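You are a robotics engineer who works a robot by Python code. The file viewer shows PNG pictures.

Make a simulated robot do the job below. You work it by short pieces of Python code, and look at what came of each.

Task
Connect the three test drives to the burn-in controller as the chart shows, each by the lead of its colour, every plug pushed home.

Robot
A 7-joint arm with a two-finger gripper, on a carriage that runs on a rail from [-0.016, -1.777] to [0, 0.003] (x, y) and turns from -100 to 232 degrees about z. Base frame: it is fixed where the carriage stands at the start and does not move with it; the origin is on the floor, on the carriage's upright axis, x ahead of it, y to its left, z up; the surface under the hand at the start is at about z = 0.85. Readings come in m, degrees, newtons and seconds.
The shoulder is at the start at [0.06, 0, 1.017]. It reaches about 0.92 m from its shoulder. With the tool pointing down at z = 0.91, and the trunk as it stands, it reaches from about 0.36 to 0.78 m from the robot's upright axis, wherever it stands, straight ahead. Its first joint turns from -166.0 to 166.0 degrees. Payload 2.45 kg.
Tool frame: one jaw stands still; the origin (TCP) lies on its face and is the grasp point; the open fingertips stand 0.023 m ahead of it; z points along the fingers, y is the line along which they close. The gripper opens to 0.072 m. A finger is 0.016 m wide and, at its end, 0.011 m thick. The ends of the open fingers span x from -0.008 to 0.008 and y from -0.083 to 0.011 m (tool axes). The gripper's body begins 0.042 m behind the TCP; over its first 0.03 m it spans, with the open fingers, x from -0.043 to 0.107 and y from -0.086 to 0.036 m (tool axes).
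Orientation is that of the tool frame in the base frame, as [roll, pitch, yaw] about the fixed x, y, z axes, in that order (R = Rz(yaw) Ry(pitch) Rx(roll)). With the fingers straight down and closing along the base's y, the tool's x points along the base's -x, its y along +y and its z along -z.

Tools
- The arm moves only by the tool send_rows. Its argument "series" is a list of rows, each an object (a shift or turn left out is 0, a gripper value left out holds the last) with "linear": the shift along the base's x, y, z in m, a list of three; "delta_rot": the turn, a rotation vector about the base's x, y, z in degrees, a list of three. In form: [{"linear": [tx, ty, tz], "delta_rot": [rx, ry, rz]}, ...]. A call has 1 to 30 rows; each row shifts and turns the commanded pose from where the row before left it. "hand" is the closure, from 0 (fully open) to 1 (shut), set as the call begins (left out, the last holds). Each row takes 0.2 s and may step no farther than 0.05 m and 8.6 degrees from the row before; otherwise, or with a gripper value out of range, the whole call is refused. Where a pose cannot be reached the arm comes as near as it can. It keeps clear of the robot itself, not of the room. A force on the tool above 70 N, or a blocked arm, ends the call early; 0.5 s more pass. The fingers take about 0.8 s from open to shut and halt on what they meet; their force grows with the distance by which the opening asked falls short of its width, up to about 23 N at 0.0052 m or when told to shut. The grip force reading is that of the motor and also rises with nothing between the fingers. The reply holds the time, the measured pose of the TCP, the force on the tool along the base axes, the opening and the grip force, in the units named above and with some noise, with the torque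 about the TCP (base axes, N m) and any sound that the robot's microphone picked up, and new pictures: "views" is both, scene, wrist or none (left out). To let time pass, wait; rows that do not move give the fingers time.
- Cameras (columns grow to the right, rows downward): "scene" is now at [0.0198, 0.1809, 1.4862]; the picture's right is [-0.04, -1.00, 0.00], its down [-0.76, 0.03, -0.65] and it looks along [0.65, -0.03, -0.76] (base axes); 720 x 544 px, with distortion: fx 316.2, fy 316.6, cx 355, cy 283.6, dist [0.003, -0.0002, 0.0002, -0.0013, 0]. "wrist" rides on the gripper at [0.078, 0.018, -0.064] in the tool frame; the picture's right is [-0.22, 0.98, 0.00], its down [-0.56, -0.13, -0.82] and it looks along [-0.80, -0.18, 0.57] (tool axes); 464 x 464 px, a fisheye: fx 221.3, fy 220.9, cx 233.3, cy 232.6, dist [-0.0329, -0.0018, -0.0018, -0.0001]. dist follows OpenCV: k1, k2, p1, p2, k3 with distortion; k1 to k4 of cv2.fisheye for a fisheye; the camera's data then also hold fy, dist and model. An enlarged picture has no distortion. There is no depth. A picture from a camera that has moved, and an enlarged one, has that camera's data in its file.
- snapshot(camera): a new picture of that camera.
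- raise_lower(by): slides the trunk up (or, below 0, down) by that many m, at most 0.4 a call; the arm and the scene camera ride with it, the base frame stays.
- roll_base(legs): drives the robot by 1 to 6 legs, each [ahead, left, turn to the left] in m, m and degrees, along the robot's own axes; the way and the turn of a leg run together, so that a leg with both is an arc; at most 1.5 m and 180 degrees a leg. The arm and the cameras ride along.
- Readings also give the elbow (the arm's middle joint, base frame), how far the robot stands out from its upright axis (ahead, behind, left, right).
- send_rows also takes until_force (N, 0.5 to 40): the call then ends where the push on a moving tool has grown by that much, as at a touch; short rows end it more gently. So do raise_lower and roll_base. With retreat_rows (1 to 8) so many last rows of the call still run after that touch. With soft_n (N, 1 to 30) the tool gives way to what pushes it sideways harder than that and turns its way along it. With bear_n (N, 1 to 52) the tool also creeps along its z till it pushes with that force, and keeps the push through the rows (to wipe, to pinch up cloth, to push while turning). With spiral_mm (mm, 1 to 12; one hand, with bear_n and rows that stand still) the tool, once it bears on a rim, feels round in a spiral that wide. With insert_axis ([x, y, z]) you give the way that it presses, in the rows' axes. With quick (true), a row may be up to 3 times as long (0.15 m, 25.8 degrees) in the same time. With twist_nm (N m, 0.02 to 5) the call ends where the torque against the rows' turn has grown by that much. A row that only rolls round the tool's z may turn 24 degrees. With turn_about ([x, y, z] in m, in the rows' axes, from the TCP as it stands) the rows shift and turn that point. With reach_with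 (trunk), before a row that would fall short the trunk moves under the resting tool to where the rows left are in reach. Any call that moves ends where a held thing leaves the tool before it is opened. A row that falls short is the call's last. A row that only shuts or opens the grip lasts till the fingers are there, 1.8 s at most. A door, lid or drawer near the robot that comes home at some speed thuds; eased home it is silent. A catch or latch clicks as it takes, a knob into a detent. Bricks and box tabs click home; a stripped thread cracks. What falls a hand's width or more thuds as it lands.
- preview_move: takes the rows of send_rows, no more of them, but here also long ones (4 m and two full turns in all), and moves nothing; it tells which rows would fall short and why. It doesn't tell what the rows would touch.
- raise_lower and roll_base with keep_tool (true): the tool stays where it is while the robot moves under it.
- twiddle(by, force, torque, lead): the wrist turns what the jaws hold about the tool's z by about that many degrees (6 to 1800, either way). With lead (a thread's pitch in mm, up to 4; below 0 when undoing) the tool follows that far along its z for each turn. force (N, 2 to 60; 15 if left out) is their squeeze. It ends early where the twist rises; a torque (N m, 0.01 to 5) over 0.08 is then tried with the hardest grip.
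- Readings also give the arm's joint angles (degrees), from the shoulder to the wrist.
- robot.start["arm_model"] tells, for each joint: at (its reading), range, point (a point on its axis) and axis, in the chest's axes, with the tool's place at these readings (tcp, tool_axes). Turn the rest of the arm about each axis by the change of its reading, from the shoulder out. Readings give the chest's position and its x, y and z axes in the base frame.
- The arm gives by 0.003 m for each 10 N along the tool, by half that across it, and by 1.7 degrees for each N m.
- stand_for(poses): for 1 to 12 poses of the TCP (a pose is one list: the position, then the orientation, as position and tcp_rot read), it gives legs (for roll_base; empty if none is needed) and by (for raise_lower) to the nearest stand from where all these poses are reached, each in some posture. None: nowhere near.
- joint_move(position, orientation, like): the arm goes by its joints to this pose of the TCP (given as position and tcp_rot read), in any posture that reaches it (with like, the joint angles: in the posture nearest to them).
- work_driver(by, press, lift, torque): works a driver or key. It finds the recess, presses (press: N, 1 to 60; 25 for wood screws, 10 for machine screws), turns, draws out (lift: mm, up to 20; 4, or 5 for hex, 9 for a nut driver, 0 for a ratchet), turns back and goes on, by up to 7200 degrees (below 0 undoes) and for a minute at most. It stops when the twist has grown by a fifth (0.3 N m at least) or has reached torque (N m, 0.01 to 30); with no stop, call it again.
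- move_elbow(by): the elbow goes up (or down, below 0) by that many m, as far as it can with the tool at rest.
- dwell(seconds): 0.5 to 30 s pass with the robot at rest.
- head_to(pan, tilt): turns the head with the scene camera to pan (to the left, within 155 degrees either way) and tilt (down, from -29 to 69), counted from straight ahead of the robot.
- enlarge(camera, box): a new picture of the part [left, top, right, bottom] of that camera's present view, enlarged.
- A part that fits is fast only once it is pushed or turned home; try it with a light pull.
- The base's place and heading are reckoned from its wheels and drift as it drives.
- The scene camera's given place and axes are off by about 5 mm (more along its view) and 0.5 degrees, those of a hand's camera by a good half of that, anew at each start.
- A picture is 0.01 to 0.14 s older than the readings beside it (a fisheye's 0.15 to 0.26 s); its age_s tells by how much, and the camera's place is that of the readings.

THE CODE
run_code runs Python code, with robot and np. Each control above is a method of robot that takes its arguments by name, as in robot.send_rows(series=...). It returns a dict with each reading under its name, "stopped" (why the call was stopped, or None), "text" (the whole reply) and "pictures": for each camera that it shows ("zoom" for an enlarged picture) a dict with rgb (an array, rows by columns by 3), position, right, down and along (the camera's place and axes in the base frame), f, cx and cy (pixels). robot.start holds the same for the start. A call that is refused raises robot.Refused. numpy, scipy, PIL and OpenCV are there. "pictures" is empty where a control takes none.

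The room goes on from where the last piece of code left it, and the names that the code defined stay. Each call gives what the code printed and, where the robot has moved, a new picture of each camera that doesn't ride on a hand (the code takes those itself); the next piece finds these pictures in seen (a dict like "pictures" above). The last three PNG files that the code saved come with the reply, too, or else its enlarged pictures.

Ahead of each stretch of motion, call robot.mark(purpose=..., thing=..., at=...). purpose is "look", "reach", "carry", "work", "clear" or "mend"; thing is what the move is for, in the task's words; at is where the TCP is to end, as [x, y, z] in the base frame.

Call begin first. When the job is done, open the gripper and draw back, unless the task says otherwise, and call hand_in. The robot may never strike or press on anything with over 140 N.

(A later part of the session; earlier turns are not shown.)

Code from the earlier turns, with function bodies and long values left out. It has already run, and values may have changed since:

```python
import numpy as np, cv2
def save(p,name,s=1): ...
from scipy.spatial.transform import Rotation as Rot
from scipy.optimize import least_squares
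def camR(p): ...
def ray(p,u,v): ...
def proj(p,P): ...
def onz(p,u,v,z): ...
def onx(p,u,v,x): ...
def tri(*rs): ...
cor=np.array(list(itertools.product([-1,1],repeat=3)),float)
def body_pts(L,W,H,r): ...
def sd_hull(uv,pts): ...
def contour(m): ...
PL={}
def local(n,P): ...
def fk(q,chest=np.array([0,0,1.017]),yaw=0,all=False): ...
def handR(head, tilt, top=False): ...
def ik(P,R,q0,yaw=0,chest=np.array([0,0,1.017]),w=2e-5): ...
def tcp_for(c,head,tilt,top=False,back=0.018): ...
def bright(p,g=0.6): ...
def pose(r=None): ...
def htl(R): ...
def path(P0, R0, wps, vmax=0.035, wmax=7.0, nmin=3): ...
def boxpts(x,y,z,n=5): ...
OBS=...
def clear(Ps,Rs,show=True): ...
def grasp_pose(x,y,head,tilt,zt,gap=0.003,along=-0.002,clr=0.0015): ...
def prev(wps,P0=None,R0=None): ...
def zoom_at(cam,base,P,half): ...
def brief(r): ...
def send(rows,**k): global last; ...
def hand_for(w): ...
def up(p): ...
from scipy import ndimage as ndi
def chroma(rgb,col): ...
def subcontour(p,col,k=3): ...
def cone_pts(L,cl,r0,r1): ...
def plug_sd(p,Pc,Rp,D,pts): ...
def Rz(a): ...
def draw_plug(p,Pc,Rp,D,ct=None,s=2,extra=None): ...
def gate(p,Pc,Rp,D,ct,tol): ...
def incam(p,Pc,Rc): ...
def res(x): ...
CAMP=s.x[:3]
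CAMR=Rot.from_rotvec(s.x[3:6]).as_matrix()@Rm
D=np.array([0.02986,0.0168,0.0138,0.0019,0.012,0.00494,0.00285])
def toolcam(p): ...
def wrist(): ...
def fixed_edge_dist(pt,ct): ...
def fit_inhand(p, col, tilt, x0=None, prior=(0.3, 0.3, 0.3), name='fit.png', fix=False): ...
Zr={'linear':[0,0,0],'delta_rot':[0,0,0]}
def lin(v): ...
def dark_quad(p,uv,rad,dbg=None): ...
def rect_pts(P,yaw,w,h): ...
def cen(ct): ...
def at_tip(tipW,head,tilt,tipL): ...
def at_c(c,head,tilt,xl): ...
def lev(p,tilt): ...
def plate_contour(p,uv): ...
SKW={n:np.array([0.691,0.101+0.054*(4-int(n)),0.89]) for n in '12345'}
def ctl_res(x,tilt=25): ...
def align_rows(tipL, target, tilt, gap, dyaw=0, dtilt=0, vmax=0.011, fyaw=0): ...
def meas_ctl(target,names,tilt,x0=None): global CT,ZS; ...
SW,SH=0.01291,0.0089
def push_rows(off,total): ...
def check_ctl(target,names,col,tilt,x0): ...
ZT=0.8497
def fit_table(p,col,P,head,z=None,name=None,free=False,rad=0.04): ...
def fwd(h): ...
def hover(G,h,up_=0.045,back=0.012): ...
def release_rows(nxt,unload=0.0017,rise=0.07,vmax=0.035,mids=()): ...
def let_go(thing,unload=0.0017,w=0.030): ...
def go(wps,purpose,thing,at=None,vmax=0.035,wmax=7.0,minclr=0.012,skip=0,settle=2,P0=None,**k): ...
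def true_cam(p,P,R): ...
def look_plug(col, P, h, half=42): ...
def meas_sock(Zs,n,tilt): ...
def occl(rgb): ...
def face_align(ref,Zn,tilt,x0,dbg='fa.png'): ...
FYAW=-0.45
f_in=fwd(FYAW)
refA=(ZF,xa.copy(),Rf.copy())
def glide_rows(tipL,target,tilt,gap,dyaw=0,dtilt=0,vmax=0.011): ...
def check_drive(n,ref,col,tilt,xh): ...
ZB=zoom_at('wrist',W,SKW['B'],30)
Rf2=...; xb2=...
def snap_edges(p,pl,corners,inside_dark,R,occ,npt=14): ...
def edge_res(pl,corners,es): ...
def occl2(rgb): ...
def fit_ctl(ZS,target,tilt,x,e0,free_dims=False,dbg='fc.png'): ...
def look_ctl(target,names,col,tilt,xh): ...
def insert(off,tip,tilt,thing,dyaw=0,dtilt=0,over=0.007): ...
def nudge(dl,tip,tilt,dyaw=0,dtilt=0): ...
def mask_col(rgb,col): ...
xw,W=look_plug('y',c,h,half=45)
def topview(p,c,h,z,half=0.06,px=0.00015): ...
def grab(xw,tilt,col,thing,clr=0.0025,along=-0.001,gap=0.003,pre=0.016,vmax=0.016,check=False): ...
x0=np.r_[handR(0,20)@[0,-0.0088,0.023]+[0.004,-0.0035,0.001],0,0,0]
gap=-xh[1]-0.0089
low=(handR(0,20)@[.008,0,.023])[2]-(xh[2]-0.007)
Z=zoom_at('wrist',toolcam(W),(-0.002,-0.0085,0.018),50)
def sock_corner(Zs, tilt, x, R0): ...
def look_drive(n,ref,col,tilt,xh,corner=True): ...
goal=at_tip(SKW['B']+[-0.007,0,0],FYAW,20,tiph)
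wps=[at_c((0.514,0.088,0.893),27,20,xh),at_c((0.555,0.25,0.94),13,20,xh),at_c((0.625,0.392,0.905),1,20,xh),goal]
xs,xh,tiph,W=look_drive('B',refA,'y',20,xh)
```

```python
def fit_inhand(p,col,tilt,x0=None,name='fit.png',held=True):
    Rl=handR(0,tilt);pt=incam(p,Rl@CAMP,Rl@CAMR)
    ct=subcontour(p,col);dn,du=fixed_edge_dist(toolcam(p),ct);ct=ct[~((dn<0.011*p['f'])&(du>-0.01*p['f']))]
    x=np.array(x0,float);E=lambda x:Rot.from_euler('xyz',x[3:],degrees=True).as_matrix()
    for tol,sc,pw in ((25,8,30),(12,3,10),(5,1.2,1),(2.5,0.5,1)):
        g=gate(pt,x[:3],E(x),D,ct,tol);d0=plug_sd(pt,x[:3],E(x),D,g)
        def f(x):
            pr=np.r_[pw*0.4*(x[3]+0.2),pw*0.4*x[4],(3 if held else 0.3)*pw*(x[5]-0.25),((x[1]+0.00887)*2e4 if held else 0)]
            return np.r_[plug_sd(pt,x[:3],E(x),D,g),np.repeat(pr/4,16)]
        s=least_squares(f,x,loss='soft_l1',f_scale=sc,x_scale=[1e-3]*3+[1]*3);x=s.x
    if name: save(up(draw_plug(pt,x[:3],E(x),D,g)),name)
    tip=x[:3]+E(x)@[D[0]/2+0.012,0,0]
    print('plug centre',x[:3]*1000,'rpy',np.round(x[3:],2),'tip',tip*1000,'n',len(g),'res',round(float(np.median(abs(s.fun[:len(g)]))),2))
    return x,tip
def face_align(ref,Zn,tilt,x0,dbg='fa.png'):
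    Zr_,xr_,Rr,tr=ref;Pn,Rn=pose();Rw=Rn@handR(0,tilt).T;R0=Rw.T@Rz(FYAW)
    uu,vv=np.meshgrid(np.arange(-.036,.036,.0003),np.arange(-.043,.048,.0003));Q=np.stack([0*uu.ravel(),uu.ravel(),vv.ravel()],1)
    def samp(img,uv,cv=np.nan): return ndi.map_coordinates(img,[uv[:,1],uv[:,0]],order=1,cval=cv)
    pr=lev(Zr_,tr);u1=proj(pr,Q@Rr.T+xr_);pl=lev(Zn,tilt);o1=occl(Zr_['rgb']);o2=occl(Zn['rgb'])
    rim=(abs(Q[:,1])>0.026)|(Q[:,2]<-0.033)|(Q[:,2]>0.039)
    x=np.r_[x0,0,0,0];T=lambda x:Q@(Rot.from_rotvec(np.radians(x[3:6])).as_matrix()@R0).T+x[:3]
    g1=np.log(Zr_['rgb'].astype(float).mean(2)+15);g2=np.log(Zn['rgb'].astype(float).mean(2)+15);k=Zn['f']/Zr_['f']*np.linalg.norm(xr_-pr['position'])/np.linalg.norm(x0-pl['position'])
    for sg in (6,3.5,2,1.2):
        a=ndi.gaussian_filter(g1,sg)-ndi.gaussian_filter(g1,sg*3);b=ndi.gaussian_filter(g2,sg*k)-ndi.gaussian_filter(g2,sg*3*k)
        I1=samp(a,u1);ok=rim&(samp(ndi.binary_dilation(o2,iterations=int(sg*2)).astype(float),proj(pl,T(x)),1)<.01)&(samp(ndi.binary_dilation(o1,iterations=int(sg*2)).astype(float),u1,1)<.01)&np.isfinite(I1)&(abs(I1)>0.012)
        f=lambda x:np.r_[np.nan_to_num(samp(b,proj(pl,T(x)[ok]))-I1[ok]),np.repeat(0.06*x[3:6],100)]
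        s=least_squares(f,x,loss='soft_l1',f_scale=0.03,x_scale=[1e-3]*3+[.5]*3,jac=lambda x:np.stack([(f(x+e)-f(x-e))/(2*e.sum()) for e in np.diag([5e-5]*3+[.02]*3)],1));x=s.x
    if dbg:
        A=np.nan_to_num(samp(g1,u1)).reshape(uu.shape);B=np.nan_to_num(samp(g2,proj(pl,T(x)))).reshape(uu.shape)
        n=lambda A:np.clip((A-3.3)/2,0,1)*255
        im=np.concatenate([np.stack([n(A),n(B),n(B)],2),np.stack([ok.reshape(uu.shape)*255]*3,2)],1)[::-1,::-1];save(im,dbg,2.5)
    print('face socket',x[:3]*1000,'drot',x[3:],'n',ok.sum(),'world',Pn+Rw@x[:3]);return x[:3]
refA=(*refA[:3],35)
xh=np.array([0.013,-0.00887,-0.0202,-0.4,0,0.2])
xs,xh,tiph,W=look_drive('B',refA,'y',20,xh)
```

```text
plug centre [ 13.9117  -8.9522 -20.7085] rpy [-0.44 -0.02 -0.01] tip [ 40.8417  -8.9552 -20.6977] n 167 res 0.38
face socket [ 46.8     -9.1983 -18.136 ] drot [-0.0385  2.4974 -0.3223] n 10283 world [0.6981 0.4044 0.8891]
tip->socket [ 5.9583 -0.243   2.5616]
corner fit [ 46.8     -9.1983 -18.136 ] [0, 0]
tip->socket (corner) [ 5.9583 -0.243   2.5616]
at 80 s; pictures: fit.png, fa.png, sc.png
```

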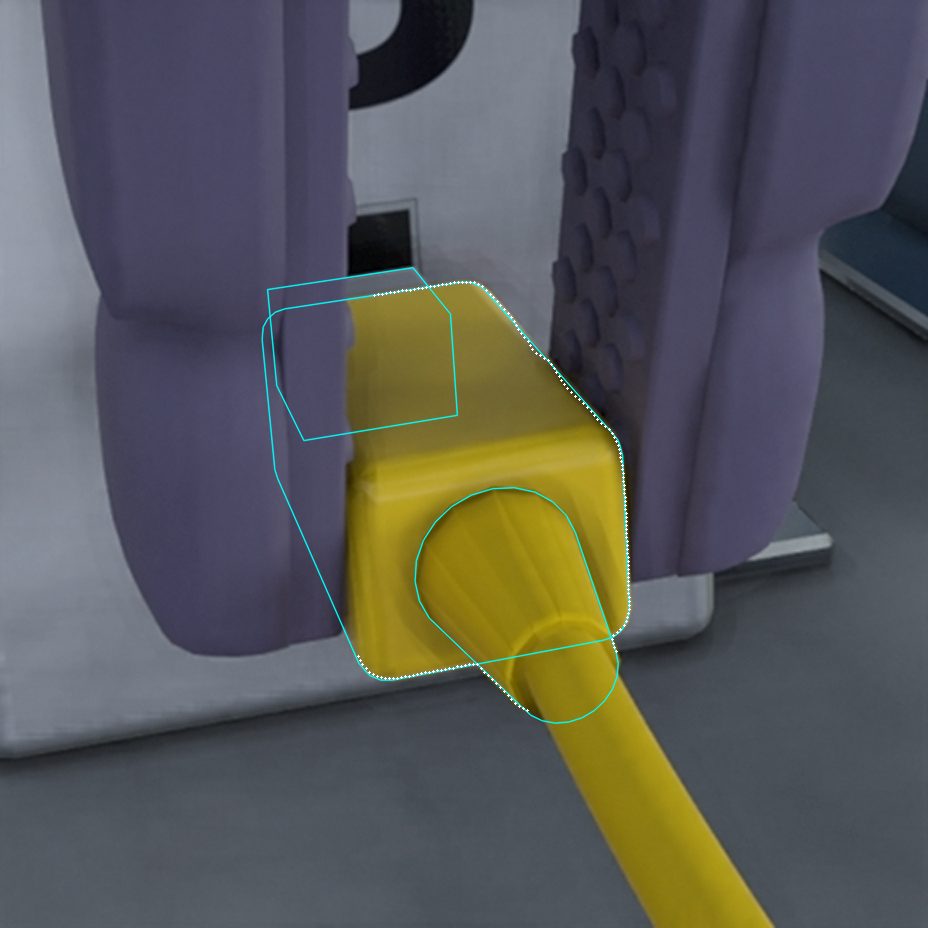

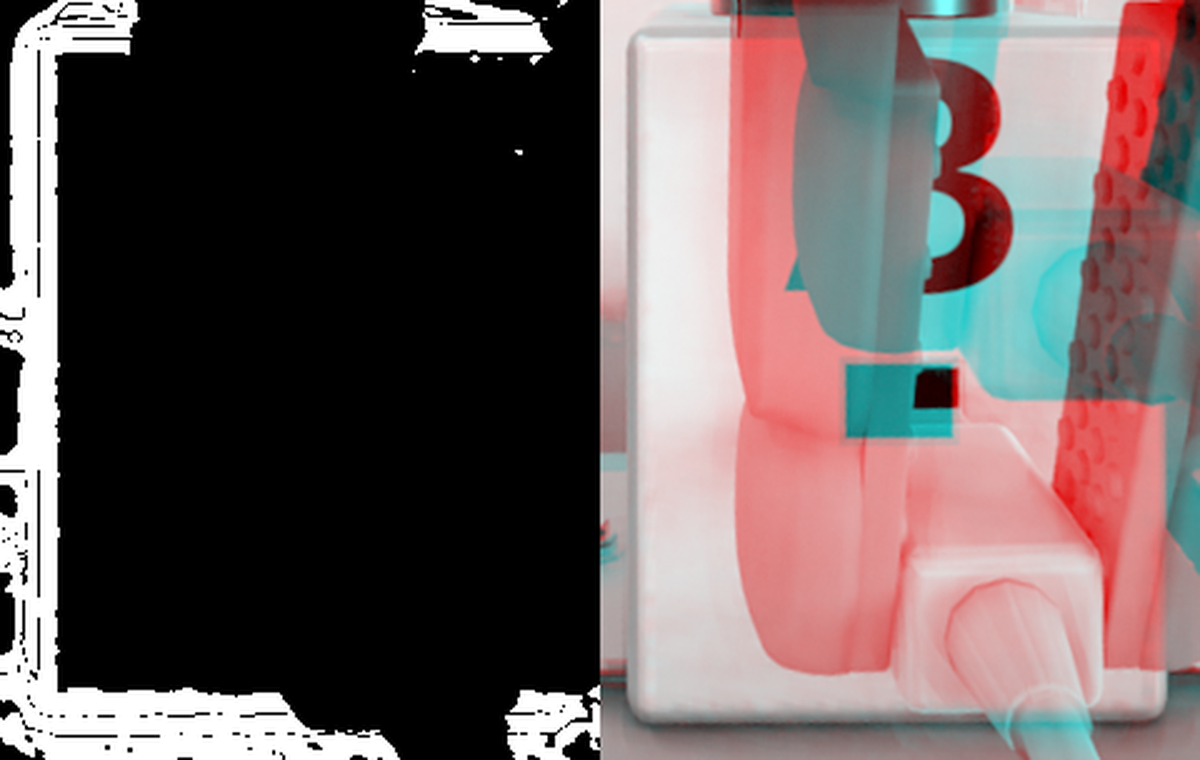

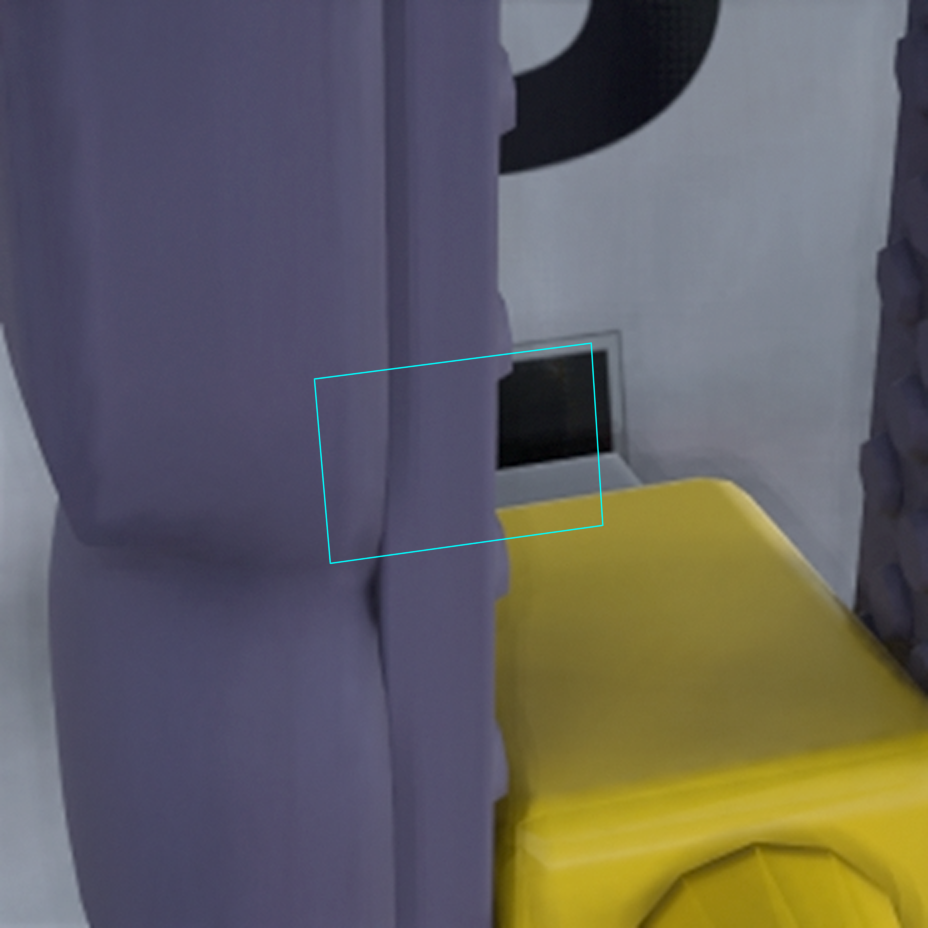

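```python
def hand_mask(Zs,tilt,xh,mrg=0.0008):
    pl=lev(Zs,tilt);Hh,Ww=Zs['rgb'].shape[:2];m=np.zeros((Hh,Ww),np.uint8);Rl=handR(0,tilt);E=Rot.from_euler('xyz',xh[3:],degrees=True).as_matrix()
    parts=[boxpts((-.0085-mrg,.0085+mrg),(-.0007-mrg,.0165),(-.05,.0235+mrg),2)@Rl.T,boxpts((-.0085-mrg,.0085+mrg),(-.033,-.015+mrg),(-.05,.0235+mrg),2)@Rl.T,
           cor*(D[:3]/2+mrg)@E.T+xh[:3],(cor*[.0056,.006+mrg*.4,.004+mrg*.4]+[.0205,0,0])@E.T+xh[:3]]
    for q in parts: cv2.fillConvexPoly(m,cv2.convexHull(np.clip(proj(pl,q),-3000,3000).astype(np.int32)),1)
    return m>0
def sock_corner(Zs,tilt,x,R0,xh):
    pl=lev(Zs,tilt);occ=hand_mask(Zs,tilt,xh,0.0003);x=np.array(x)
    for Rm_ in (0.0012,0.0005):
        cs=lambda y:rect_pts([0,0,0],0,SW,SH)@R0.T+[x[0],y[0],y[1]]
        es=snap_edges(Zs,pl,cs(x[1:]),True,Rm_*Zs['f']/(x[0]+0.1),occ,npt=40);es=[(i,e) for i,e in es if i in(2,3)]
        s=least_squares(lambda y:np.r_[edge_res(pl,cs(y),es),(y-x[1:])*300],x[1:],loss='cauchy',f_scale=0.7,x_scale=1e-3);x[1:]=s.x
    im=cv2.resize(bright(Zs,0.8),None,fx=2,fy=2,interpolation=cv2.INTER_CUBIC)
    cv2.polylines(im,[(((proj(pl,cs(x[1:]))+.5)*2-.5)*16).astype(np.int32)],True,(0,255,255),1,cv2.LINE_AA,4)
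    E=Rot.from_euler('xyz',xh[3:],degrees=True).as_matrix();nq=np.array([[.015,.006,.004],[.0257,.006,.004],[.0257,-.006,.004],[.015,-.006,.004]])@E.T+xh[:3]
    cv2.polylines(im,[(((proj(pl,nq)+.5)*2-.5)*16).astype(np.int32)],False,(0,255,0),1,cv2.LINE_AA,4)
    for i,e in es:cv2.circle(im,tuple(np.round((e+.5)*2-.5).astype(int)),2,(255,0,255),-1)
    save(up(im),'sc.png');print('corner fit',x*1000,[sum(i==k for i,e in es) for k in(2,3)]);return x
def inner_align(ref,Zn,tilt,x0,xh):
    Zr_,xr_,Rr,tr=ref;Pn,Rn=pose();Rw=Rn@handR(0,tilt).T;R0=Rw.T@Rz(FYAW)
    uu,vv=np.meshgrid(np.arange(-.022,.022,.00015),np.arange(-.008,.039,.00015));Q=np.stack([0*uu.ravel(),uu.ravel(),vv.ravel()],1)
    def samp(img,uv,cv=np.nan): return ndi.map_coordinates(img,[uv[:,1],uv[:,0]],order=1,cval=cv)
    pr=lev(Zr_,tr);u1=proj(pr,Q@Rr.T+xr_);pl=lev(Zn,tilt);o2=hand_mask(Zn,tilt,xh)
    def nrm(p,uv):
        g=p['rgb'].astype(float).mean(2);v=samp(g,uv);hi=np.nanpercentile(v,85);return np.clip((g/hi-0.38)/0.3,0,1)
    x=np.array(x0);T=lambda x:Q@R0.T+x;g1=nrm(Zr_,u1);g2=nrm(Zn,proj(pl,T(x)))
    k=Zn['f']/Zr_['f']*np.linalg.norm(xr_-pr['position'])/np.linalg.norm(x0-pl['position'])
    for sg in (3,1.5,1):
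        a=ndi.gaussian_filter(g1,sg);b=ndi.gaussian_filter(g2,sg*k);I1=samp(a,u1)
        ok=(samp(ndi.binary_dilation(o2,iterations=int(sg*2*k)+1).astype(float),proj(pl,T(x)),1)<.01)&np.isfinite(I1)
        f=lambda x:np.nan_to_num(samp(b,proj(pl,T(x)[ok]))-I1[ok])
        s=least_squares(f,x,loss='soft_l1',f_scale=0.1,x_scale=1e-3,jac=lambda x:np.stack([(f(x+e)-f(x-e))/(2*e.sum()) for e in np.diag([5e-5]*3)],1));x=s.x
    A=np.nan_to_num(samp(g1,u1)).reshape(uu.shape)*255;B=np.nan_to_num(samp(g2,proj(pl,T(x)))).reshape(uu.shape)*255
    save((np.stack([A,B,B],2)*(0.5+0.5*ok.reshape(uu.shape))[...,None])[::-1,::-1],'ia.png',2)
    print('inner socket',x*1000,'world',Pn+Rw@x);return x
refB=(ZB,xb2,Rf2,35)
Zn=zoom_at('wrist',lev(W,20),xs+[0,0,0.014],42);xi=inner_align(refB,Zn,20,xs+[0,-0.0007,-0.0003],xh)
Pn,Rn=pose();Rw=Rn@handR(0,20).T
Zs=zoom_at('wrist',lev(W,20),xi,30);xc=sock_corner(Zs,20,xi,Rw.T@Rz(FYAW),xh);print((xc-tiph)*1000)
```

```text
inner socket [ 44.299   -9.6271 -17.8467] world [0.6956 0.404  0.8893]
corner fit [ 44.299   -9.3166 -17.78  ] [22, 6]
[ 3.4573 -0.3614  2.9177]
at 80 s; pictures: ia.png, sc.png
```

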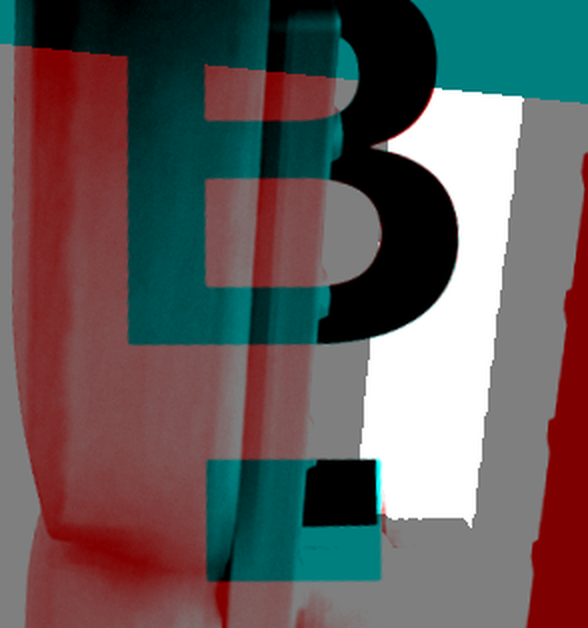

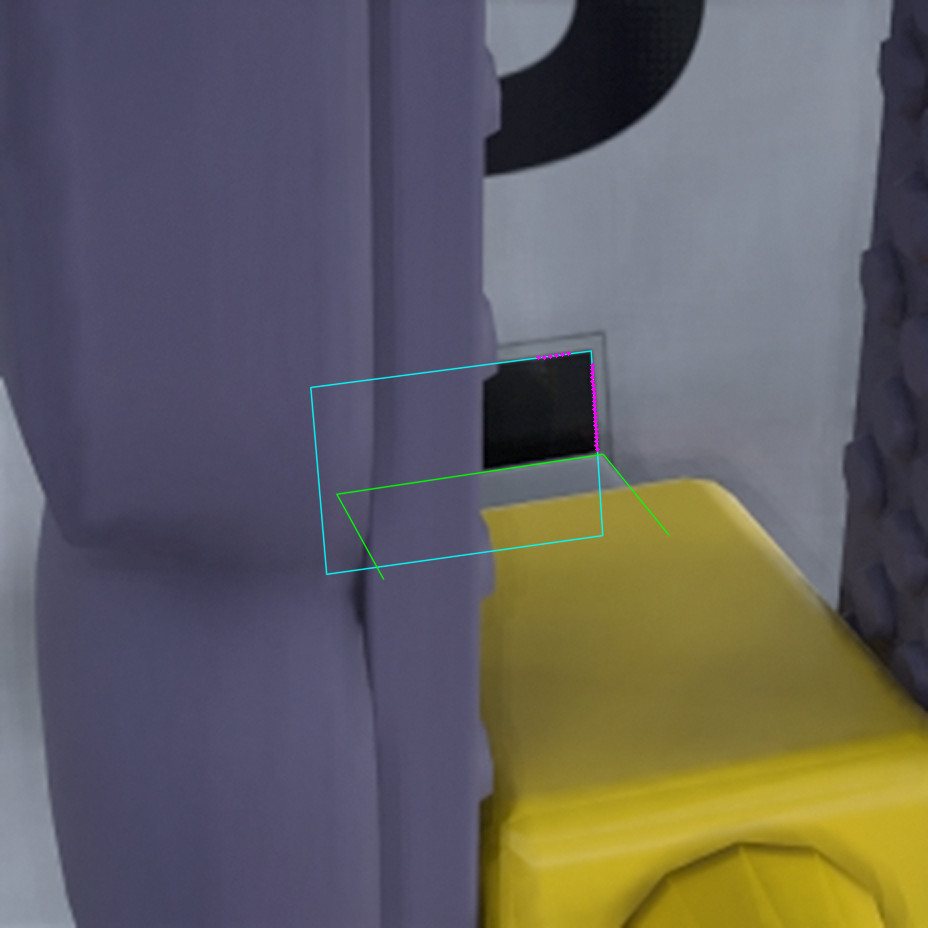

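```python
SKW['B']=np.array([0.6956,0.4048,0.889])
def look_drive2(n,ref,col,tilt,xh,x0=None,corner=True):
    W=wrist();Pn,Rn=pose();Rw=Rn@handR(0,tilt).T
    Z=zoom_at('wrist',toolcam(W),(-0.002,-0.0085,0.018),50);xh,tip=fit_inhand(Z,col,tilt,x0=xh)
    x0=Rw.T@(SKW[n]-Pn) if x0 is None else np.array(x0)
    Zn=zoom_at('wrist',lev(W,tilt),x0+[0,0,0.014],42);xs=inner_align(ref,Zn,tilt,x0,xh)
    if corner:
        Zs=zoom_at('wrist',lev(W,tilt),xs,30);xs=sock_corner(Zs,tilt,xs,Rw.T@Rz(FYAW),xh)
    print('tip->socket',(xs-tip)*1000);return xs,xh,tip,W
robot.mark(purpose='carry',thing='yellow lead, plug for drive B',at=[float(a) for a in pose()[0]+[0.0023,-0.0004,0.0027]])
dl=np.array([0.0023,-0.0004,0.0027])
r=send(nudge(dl,tiph,20)+[Zr,Zr,Zr])
xs,xh,tiph,W=look_drive2('B',refB,'y',20,xh,x0=xc-dl)
```

```text
t 80.4 P [0.6529 0.4148 0.9114] htl [-0.2  20.3  -0.28] F [0.0, 0.4, 0.1] T [-0.01, -0.01, 0.0] w 0.0157 22.8 q [-27.1, 59.1, -23.2, 61.6, -3.8, 53.1, 17.4] chest 1.0174 stop None
    ['mean force: [-0.23, -0.06, 0.17]', "joints allow a turn about the tool's z of: [190.0, -210.0]"]
plug centre [ 13.8656  -8.9442 -20.679 ] rpy [-0.51  0.1  -0.05] tip [ 40.7956  -8.9677 -20.7251] n 166 res 0.34
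inner socket [ 42.1666  -9.6189 -22.6923] world [0.6951 0.4049 0.889 ]
corner fit [ 42.1666  -9.6189 -22.6923] [0, 0]
tip->socket [ 1.371  -0.6512 -1.9672]
at 80 s; pictures: scene, fit.png, ia.png, sc.png
```

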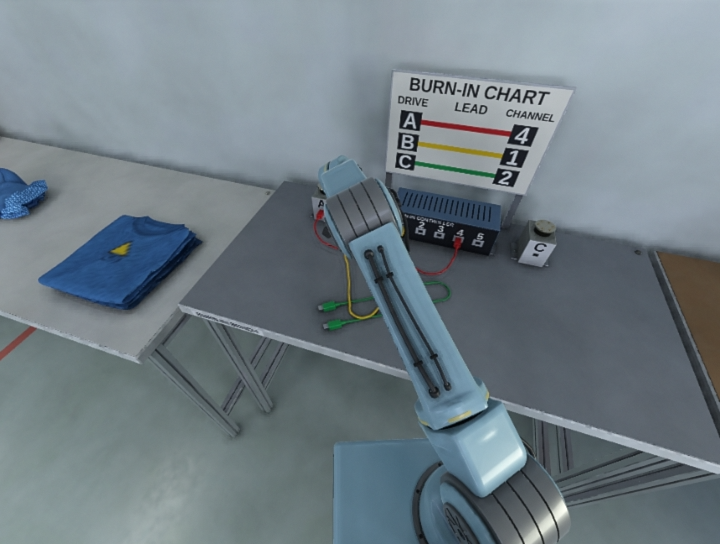

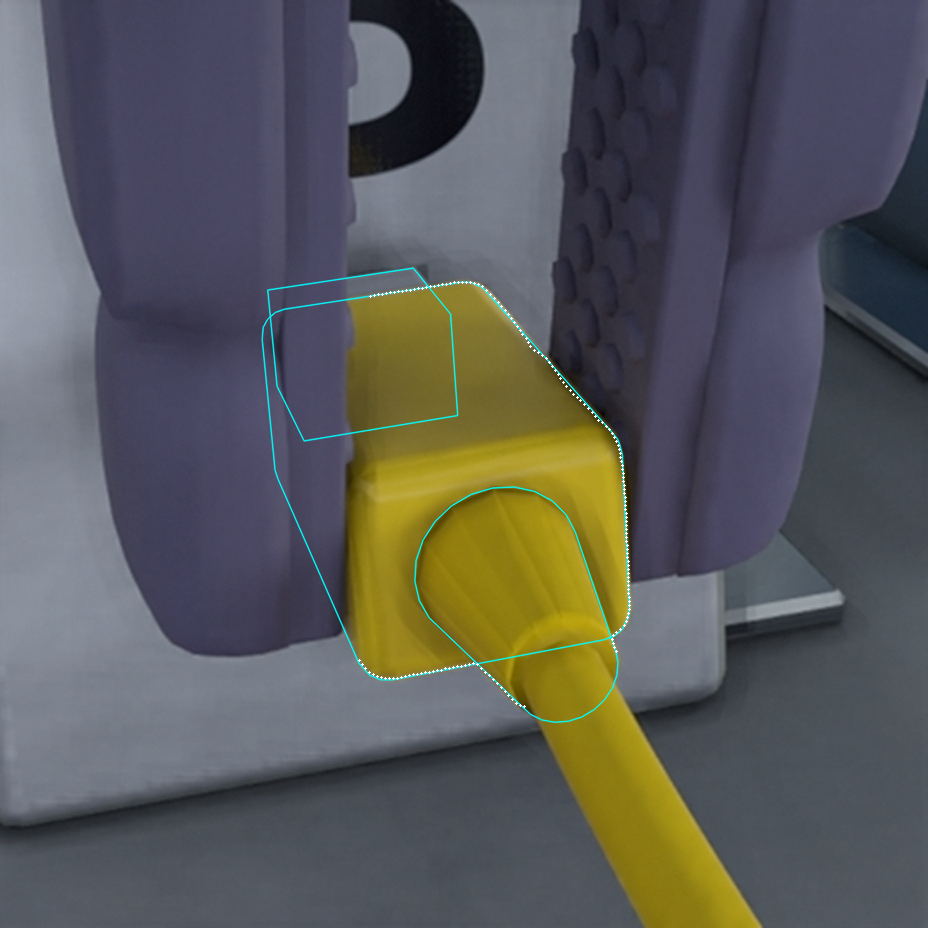

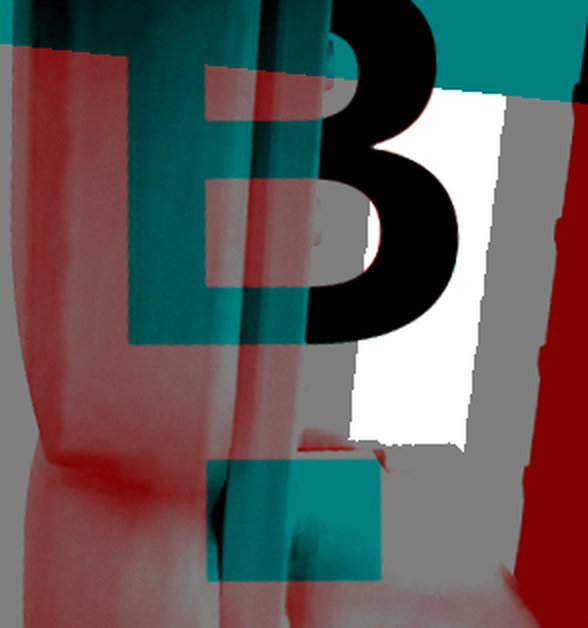

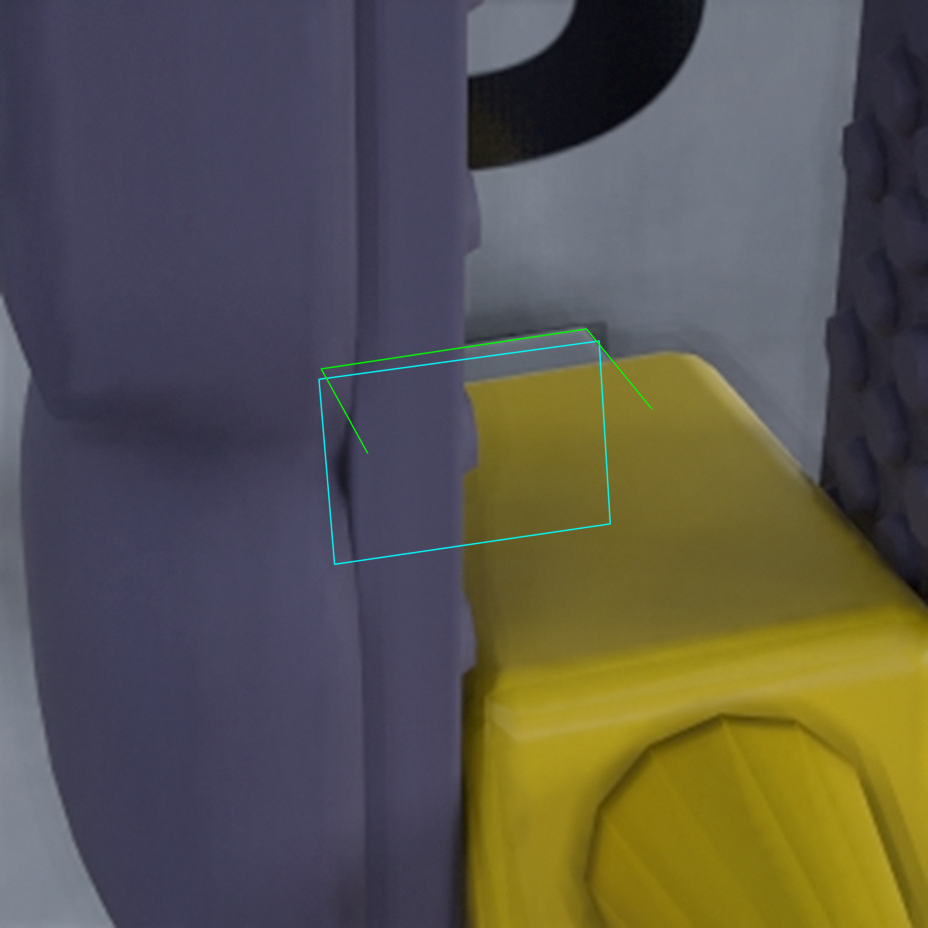

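```python
dl=np.array([0.0,-0.00035,-0.0019])
r=send(nudge(dl,tiph,20)+[Zr,Zr,Zr])
xs,xh,tiph,W=look_drive2('B',refB,'y',20,xh,x0=xs-dl)
```

```text
t 81.3 P [0.653  0.4148 0.9105] htl [-0.2  20.1  -0.28] F [-0.5, -0.1, -1.1] T [-0.01, 0.02, 0.01] w 0.0157 23.3 q [-27.0, 59.2, -23.2, 61.6, -3.7, 52.9, 17.5] chest 1.0174 stop None
    ['mean force: [0.2, -0.2, -0.44]', "joints allow a turn about the tool's z of: [190.0, -220.0]"]
plug centre [ 13.9521  -8.9544 -20.7248] rpy [-0.57  0.05  0.01] tip [ 40.8821  -8.9507 -20.75  ] n 166 res 0.39
inner socket [ 42.5043  -9.7509 -21.0957] world [0.6955 0.4048 0.8895]
corner fit [ 42.5043  -9.4368 -21.0758] [4, 9]
tip->socket [ 1.6222 -0.4861 -0.3258]
at 81 s; pictures: scene, fit.png, ia.png, sc.png
```

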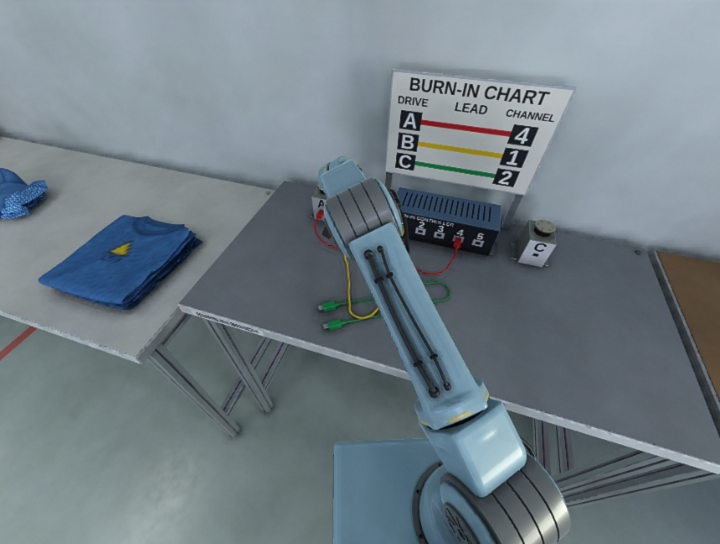

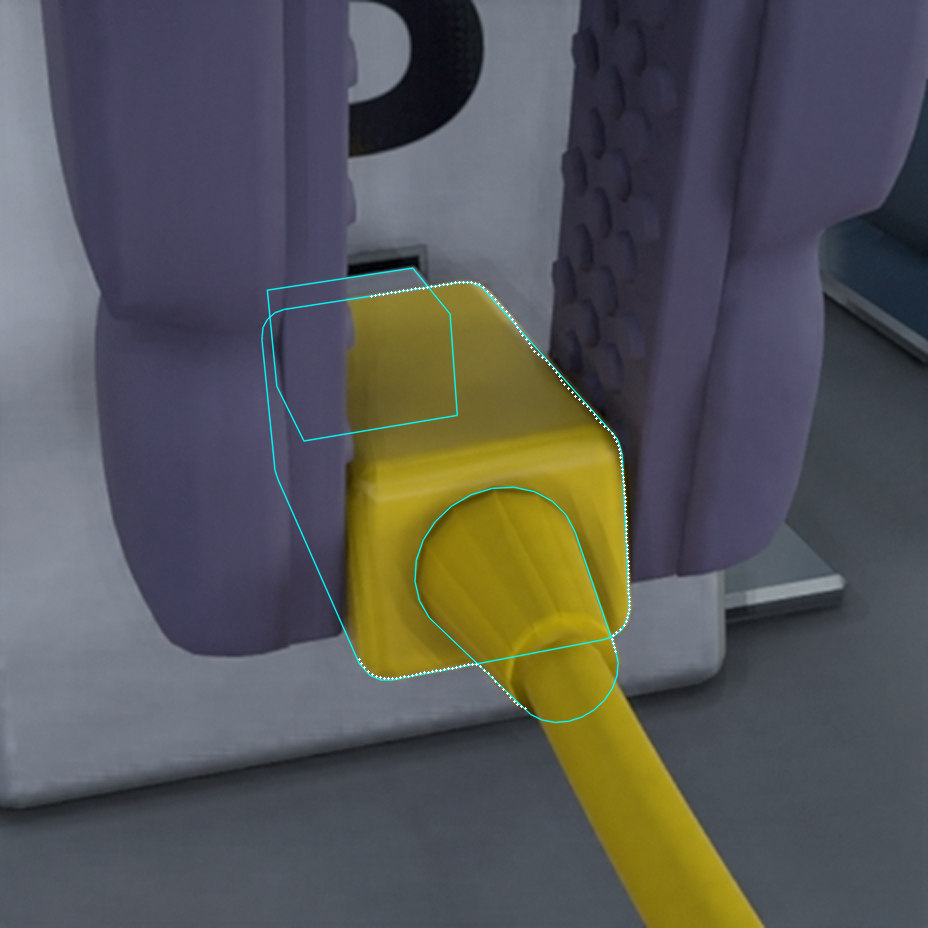

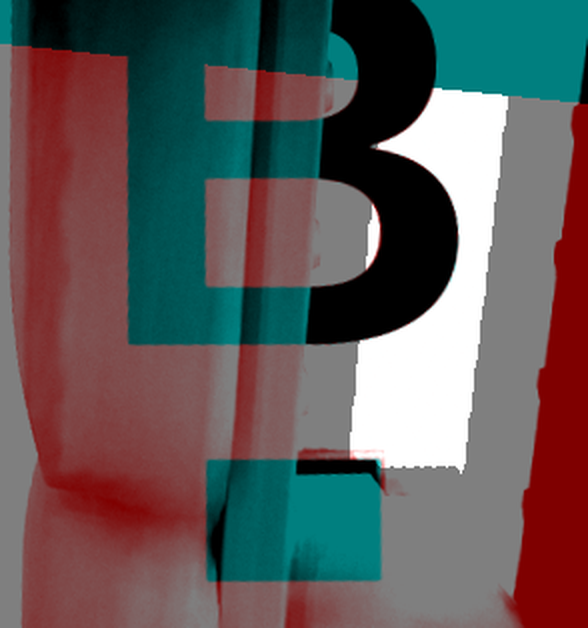

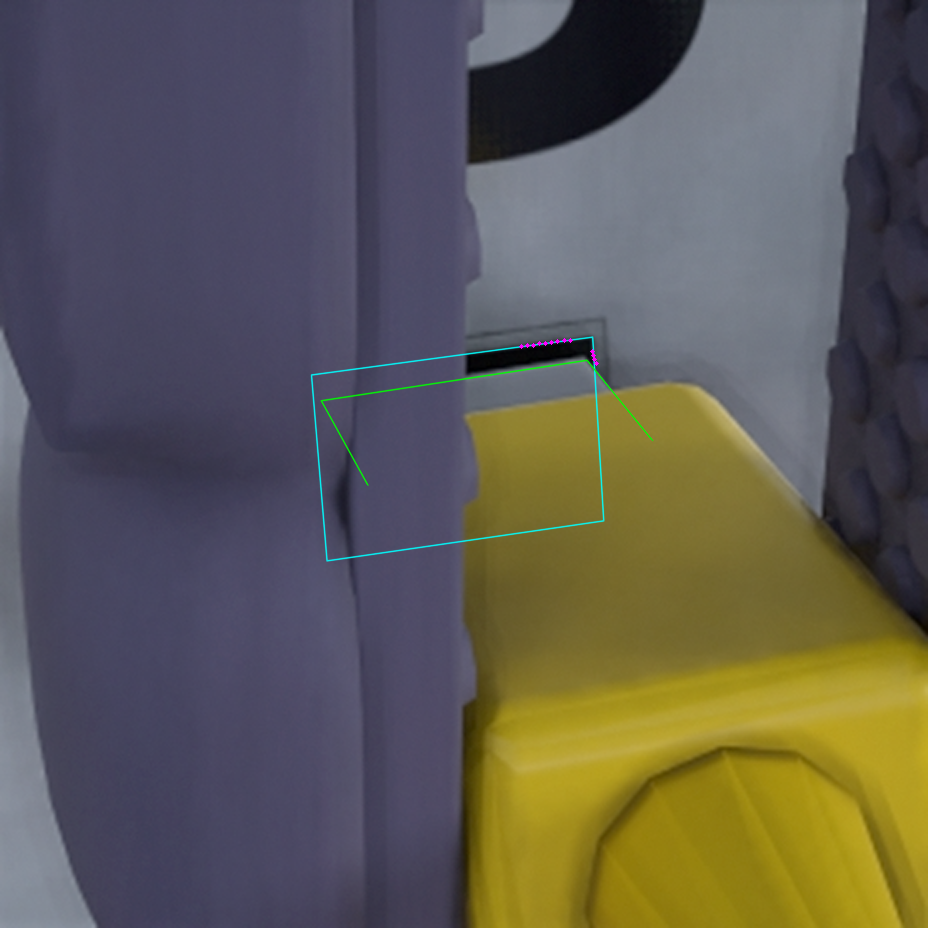

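```python
def insert(off,thing,over=0.0068):
    P,R=pose()
    lat=np.array([0,off[1],off[2]]);a=max(0.0002,off[0]-0.0015)
    rows=[lin(lat+f_in*a),lin(f_in*0.0008)];done=a+0.0008;total=off[0]+0.012+over
    while done<total-1e-6:
        st=min(0.002 if done<total-0.007 else 0.0012,total-done);rows.append(lin(f_in*st));done+=st
    t=robot.preview_move(series=rows)['text'];assert 'every row' in t,t
    robot.mark(purpose='work',thing=thing,at=[float(v) for v in P+lat+f_in*(off[0]+0.012)])
    return send(rows+[Zr,Zr],until_force=20)
r=insert([0.002,-0.0004,-0.0003],'yellow plug into drive B')
xs,xh,tiph,W=look_drive2('B',refB,'y',20,xh,corner=False)
```

```text
t 84.7 P [0.6664 0.4151 0.9093] htl [-0.76 19.2  -0.47] F [-18.6, -3.6, 1.8] T [-0.12, 0.2, -0.16] w 0.0157 23.3 q [-25.2, 61.8, -22.9, 55.5, -4.6, 57.9, 15.9] chest 1.0171 stop None
    ['mean force: [-18.07, -3.79, 1.86]', "joints allow a turn about the tool's z of: [190.0, -210.0]", 'heard: snap']
plug centre [ 13.7466  -8.9592 -20.6194] rpy [-0.48  0.17 -0.07] tip [ 40.6765  -8.9919 -20.7006] n 166 res 0.34
inner socket [ 29.1399  -9.7808 -20.79  ] world [0.6951 0.4048 0.8882]
tip->socket [-11.5366  -0.7888  -0.0894]
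at 85 s; pictures: scene, fit.png, ia.png
```

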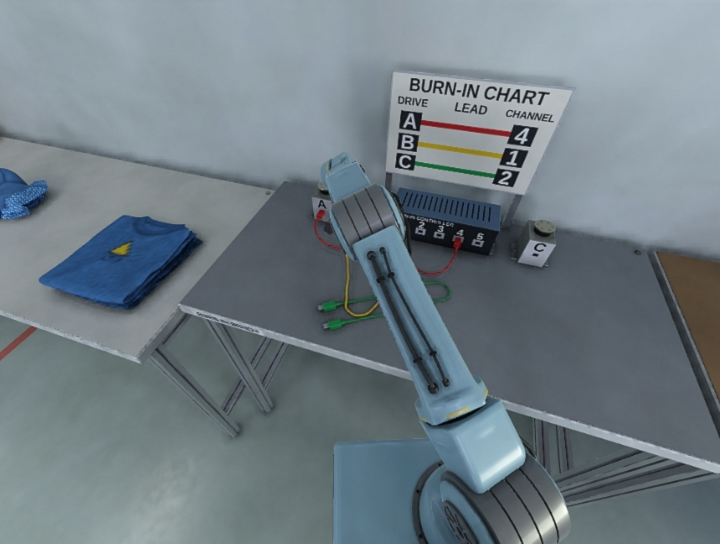

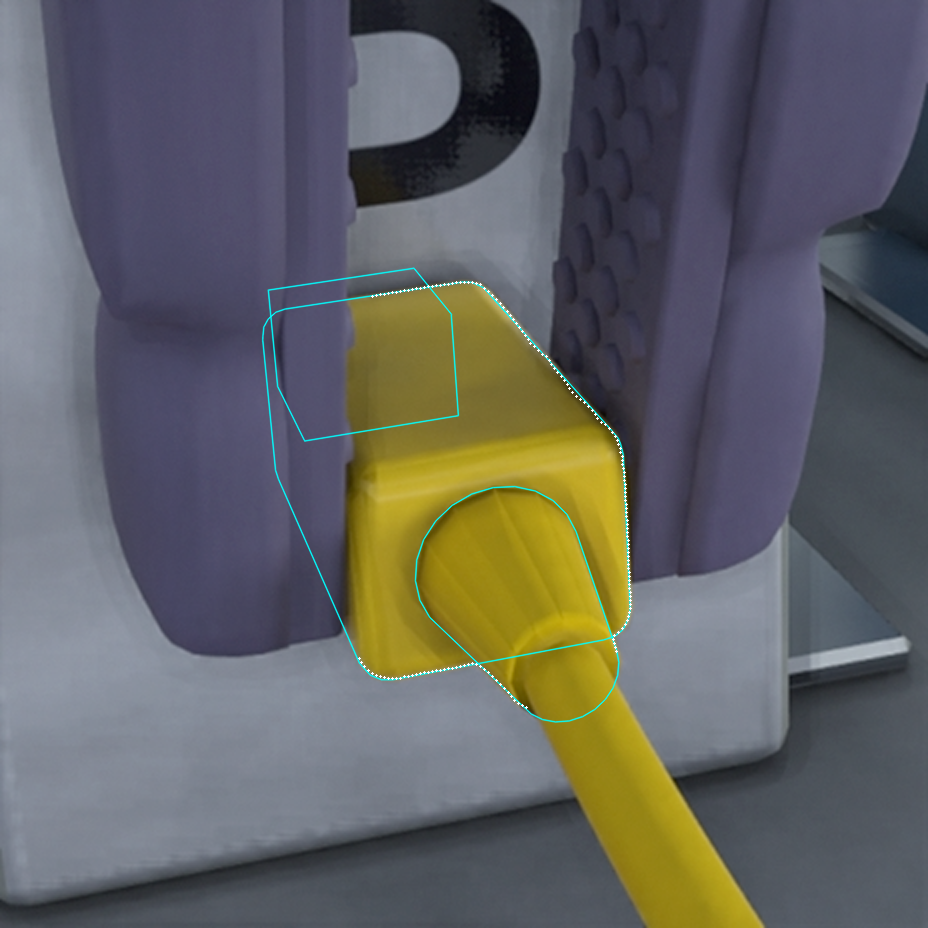

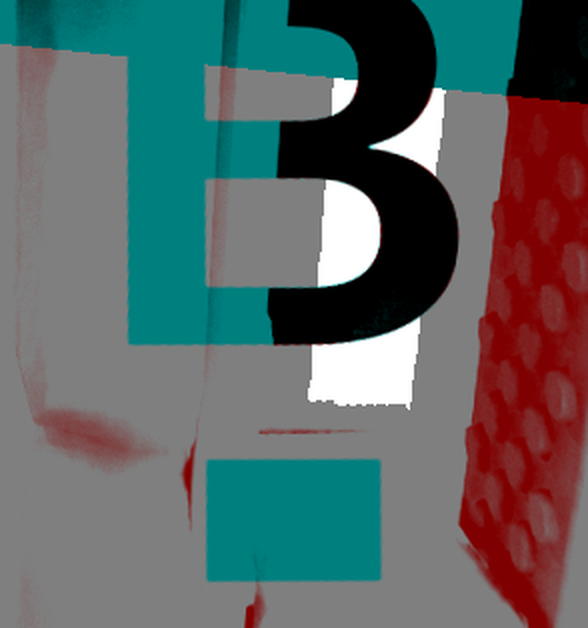

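```python
r=send([lin(-f_in*0.003),lin(-f_in*0.003),lin(-f_in*0.0015),lin(-f_in*0.001),Zr,Zr,Zr])
xs,xh,tiph,W=look_drive2('B',refB,'y',20,xh,corner=False)
S=robot.snapshot(camera='scene')['pictures']['scene'];zg2=zoom_at('scene',S,(0.40,0.33,0.857),55);save(zg2,'zg2.png',1.4)
save(up(W),'w.png',2)
```

```text
t 86.2 P [0.6661 0.4146 0.9089] htl [-0.3  20.2  -0.28] F [2.1, 0.1, -0.4] T [0.06, -0.04, 0.02] w 0.0157 22.9 q [-25.5, 61.0, -22.9, 57.4, -4.3, 55.5, 16.3] chest 1.0173 stop None
    ['mean force: [2.49, 0.35, -0.33]', "joints allow a turn about the tool's z of: [190.0, -210.0]"]
plug centre [ 13.8565  -8.9499 -20.6739] rpy [-0.55  0.1  -0.08] tip [ 40.7864  -8.9863 -20.7215] n 166 res 0.31
inner socket [ 29.152   -9.6932 -20.7369] world [0.6953 0.4047 0.8883]
tip->socket [-11.6345  -0.7069  -0.0154]
at 86 s; pictures: scene, ia.png, zg2.png, w.png
```

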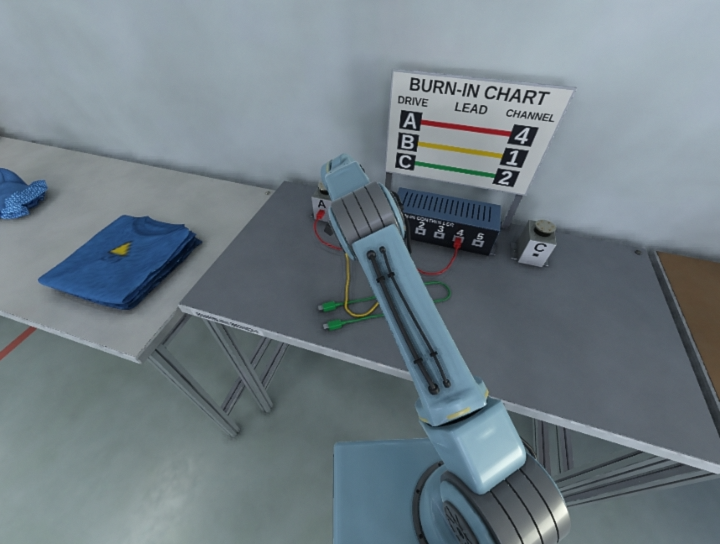

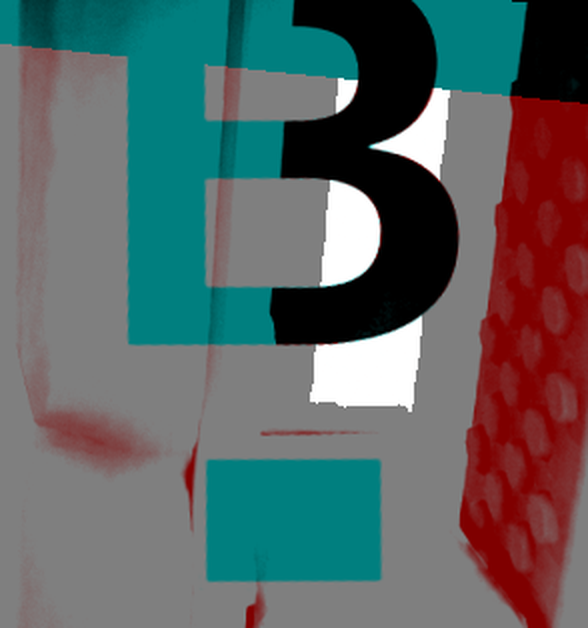

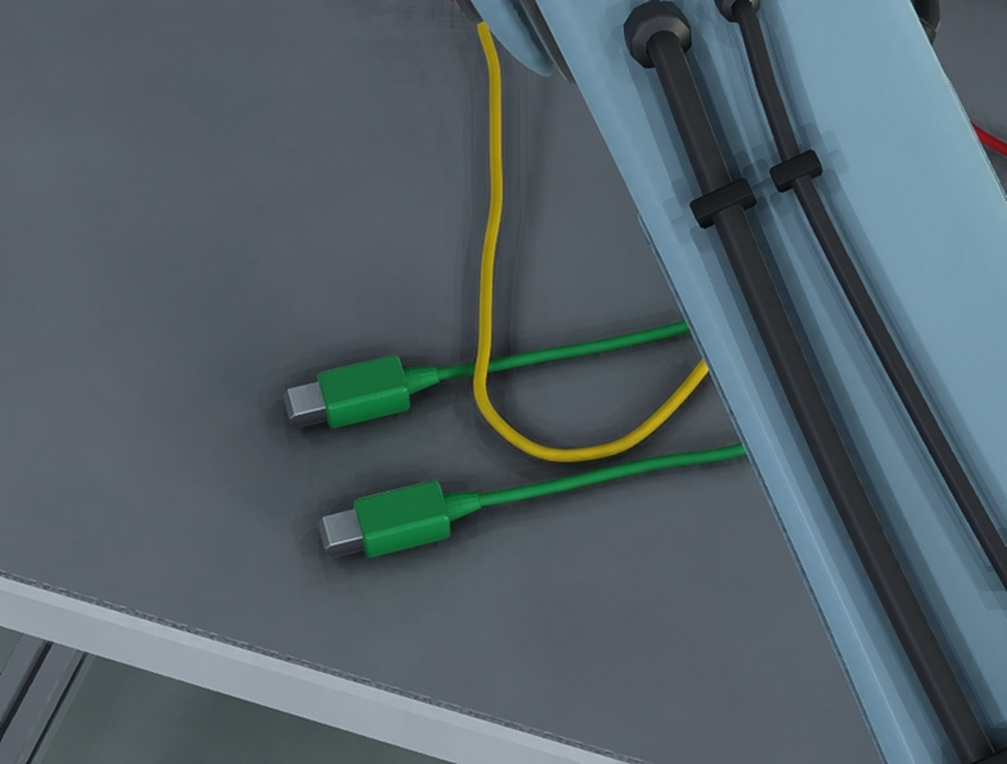

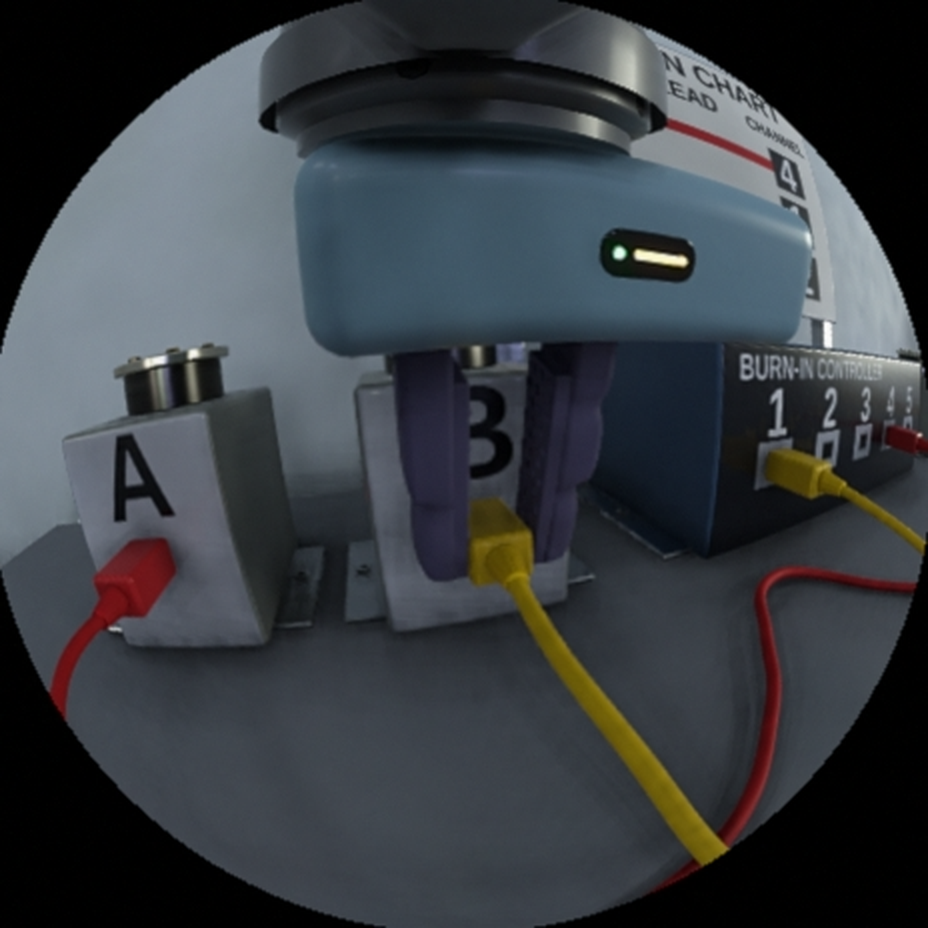

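```python
OBS['yB']=((.65,.695),(.395,.415),(.88,.898))
zg3=zoom_at('scene',S,(0.36,0.36,0.857),30)
xg1=fit_table(zg3,'g',PL['gF'][:2],124,rad=0.033);xg2=fit_table(zg3,'g',PL['gN'][:2],124,rad=0.033)
G=grasp_pose(xg1[0]+0.001,xg1[1]+0.003,xg1[3],18,ZT,along=-0.001);H=hover(G,xg1[3],up_=0.05)
let_go('yellow plug in drive B',unload=0.001)
P,R=pose()
r=go([(P+[-0.045,0,0.03],handR(12,20)),(np.array([0.45,0.375,0.97]),handR(90,18)),H],'reach','green lead, plug for drive C',at=G[0],vmax=0.04,settle=3)
xw,W=look_plug('g',xg1[:2],xg1[3]);save(up(W),'w.png',2)
S=robot.snapshot(camera='scene')['pictures']['scene'];zs=zoom_at('scene',S,(0.52,0.28,0.857),100);save(zs,'zs.png',1.4)
```

```text
plug [  0.3815   0.3771   0.8567 124.0834] n 189 res 0.23
plug [  0.3352   0.346    0.8567 124.036 ] n 195 res 0.13
t 88.1 P [0.6437 0.4181 0.945 ] htl [-0.3  20.2  -0.28] F [0.0, 0.2, 0.0] T [-0.02, 0.01, -0.01] w 0.03 0.0 q [-28.1, 55.8, -23.7, 62.4, -5.2, 56.1, 16.8] chest 1.0173 stop None
    ["joints allow a turn about the tool's z of: [190.0, -210.0]"]
20 rows [(('fing', 'yB'), 0.0235), (('fing', 'B'), 0.0308), (('fing', 'Bd'), 0.0458)] every row is in reach
t 92.8 P [0.3844 0.3556 0.9245] htl [123.7  17.8   0. ] F [-0.4, 0.0, 0.2] T [-0.01, -0.02, 0.03] w 0.03 0.0 q [7.0, 36.3, 35.3, 113.7, -14.2, 38.1, -87.8] chest 1.0173 stop None
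    ['mean force: [-0.02, -0.05, -0.02]', "joints allow a turn about the tool's z of: [360.0, -120.0]"]
goal [0.3842 0.357  0.9255] [124.08  18.     0.  ]
plug [  0.3812   0.3798   0.8551 124.4488] n 296 res 0.19
at 93 s; pictures: scene, fp.png, w.png, zs.png
```

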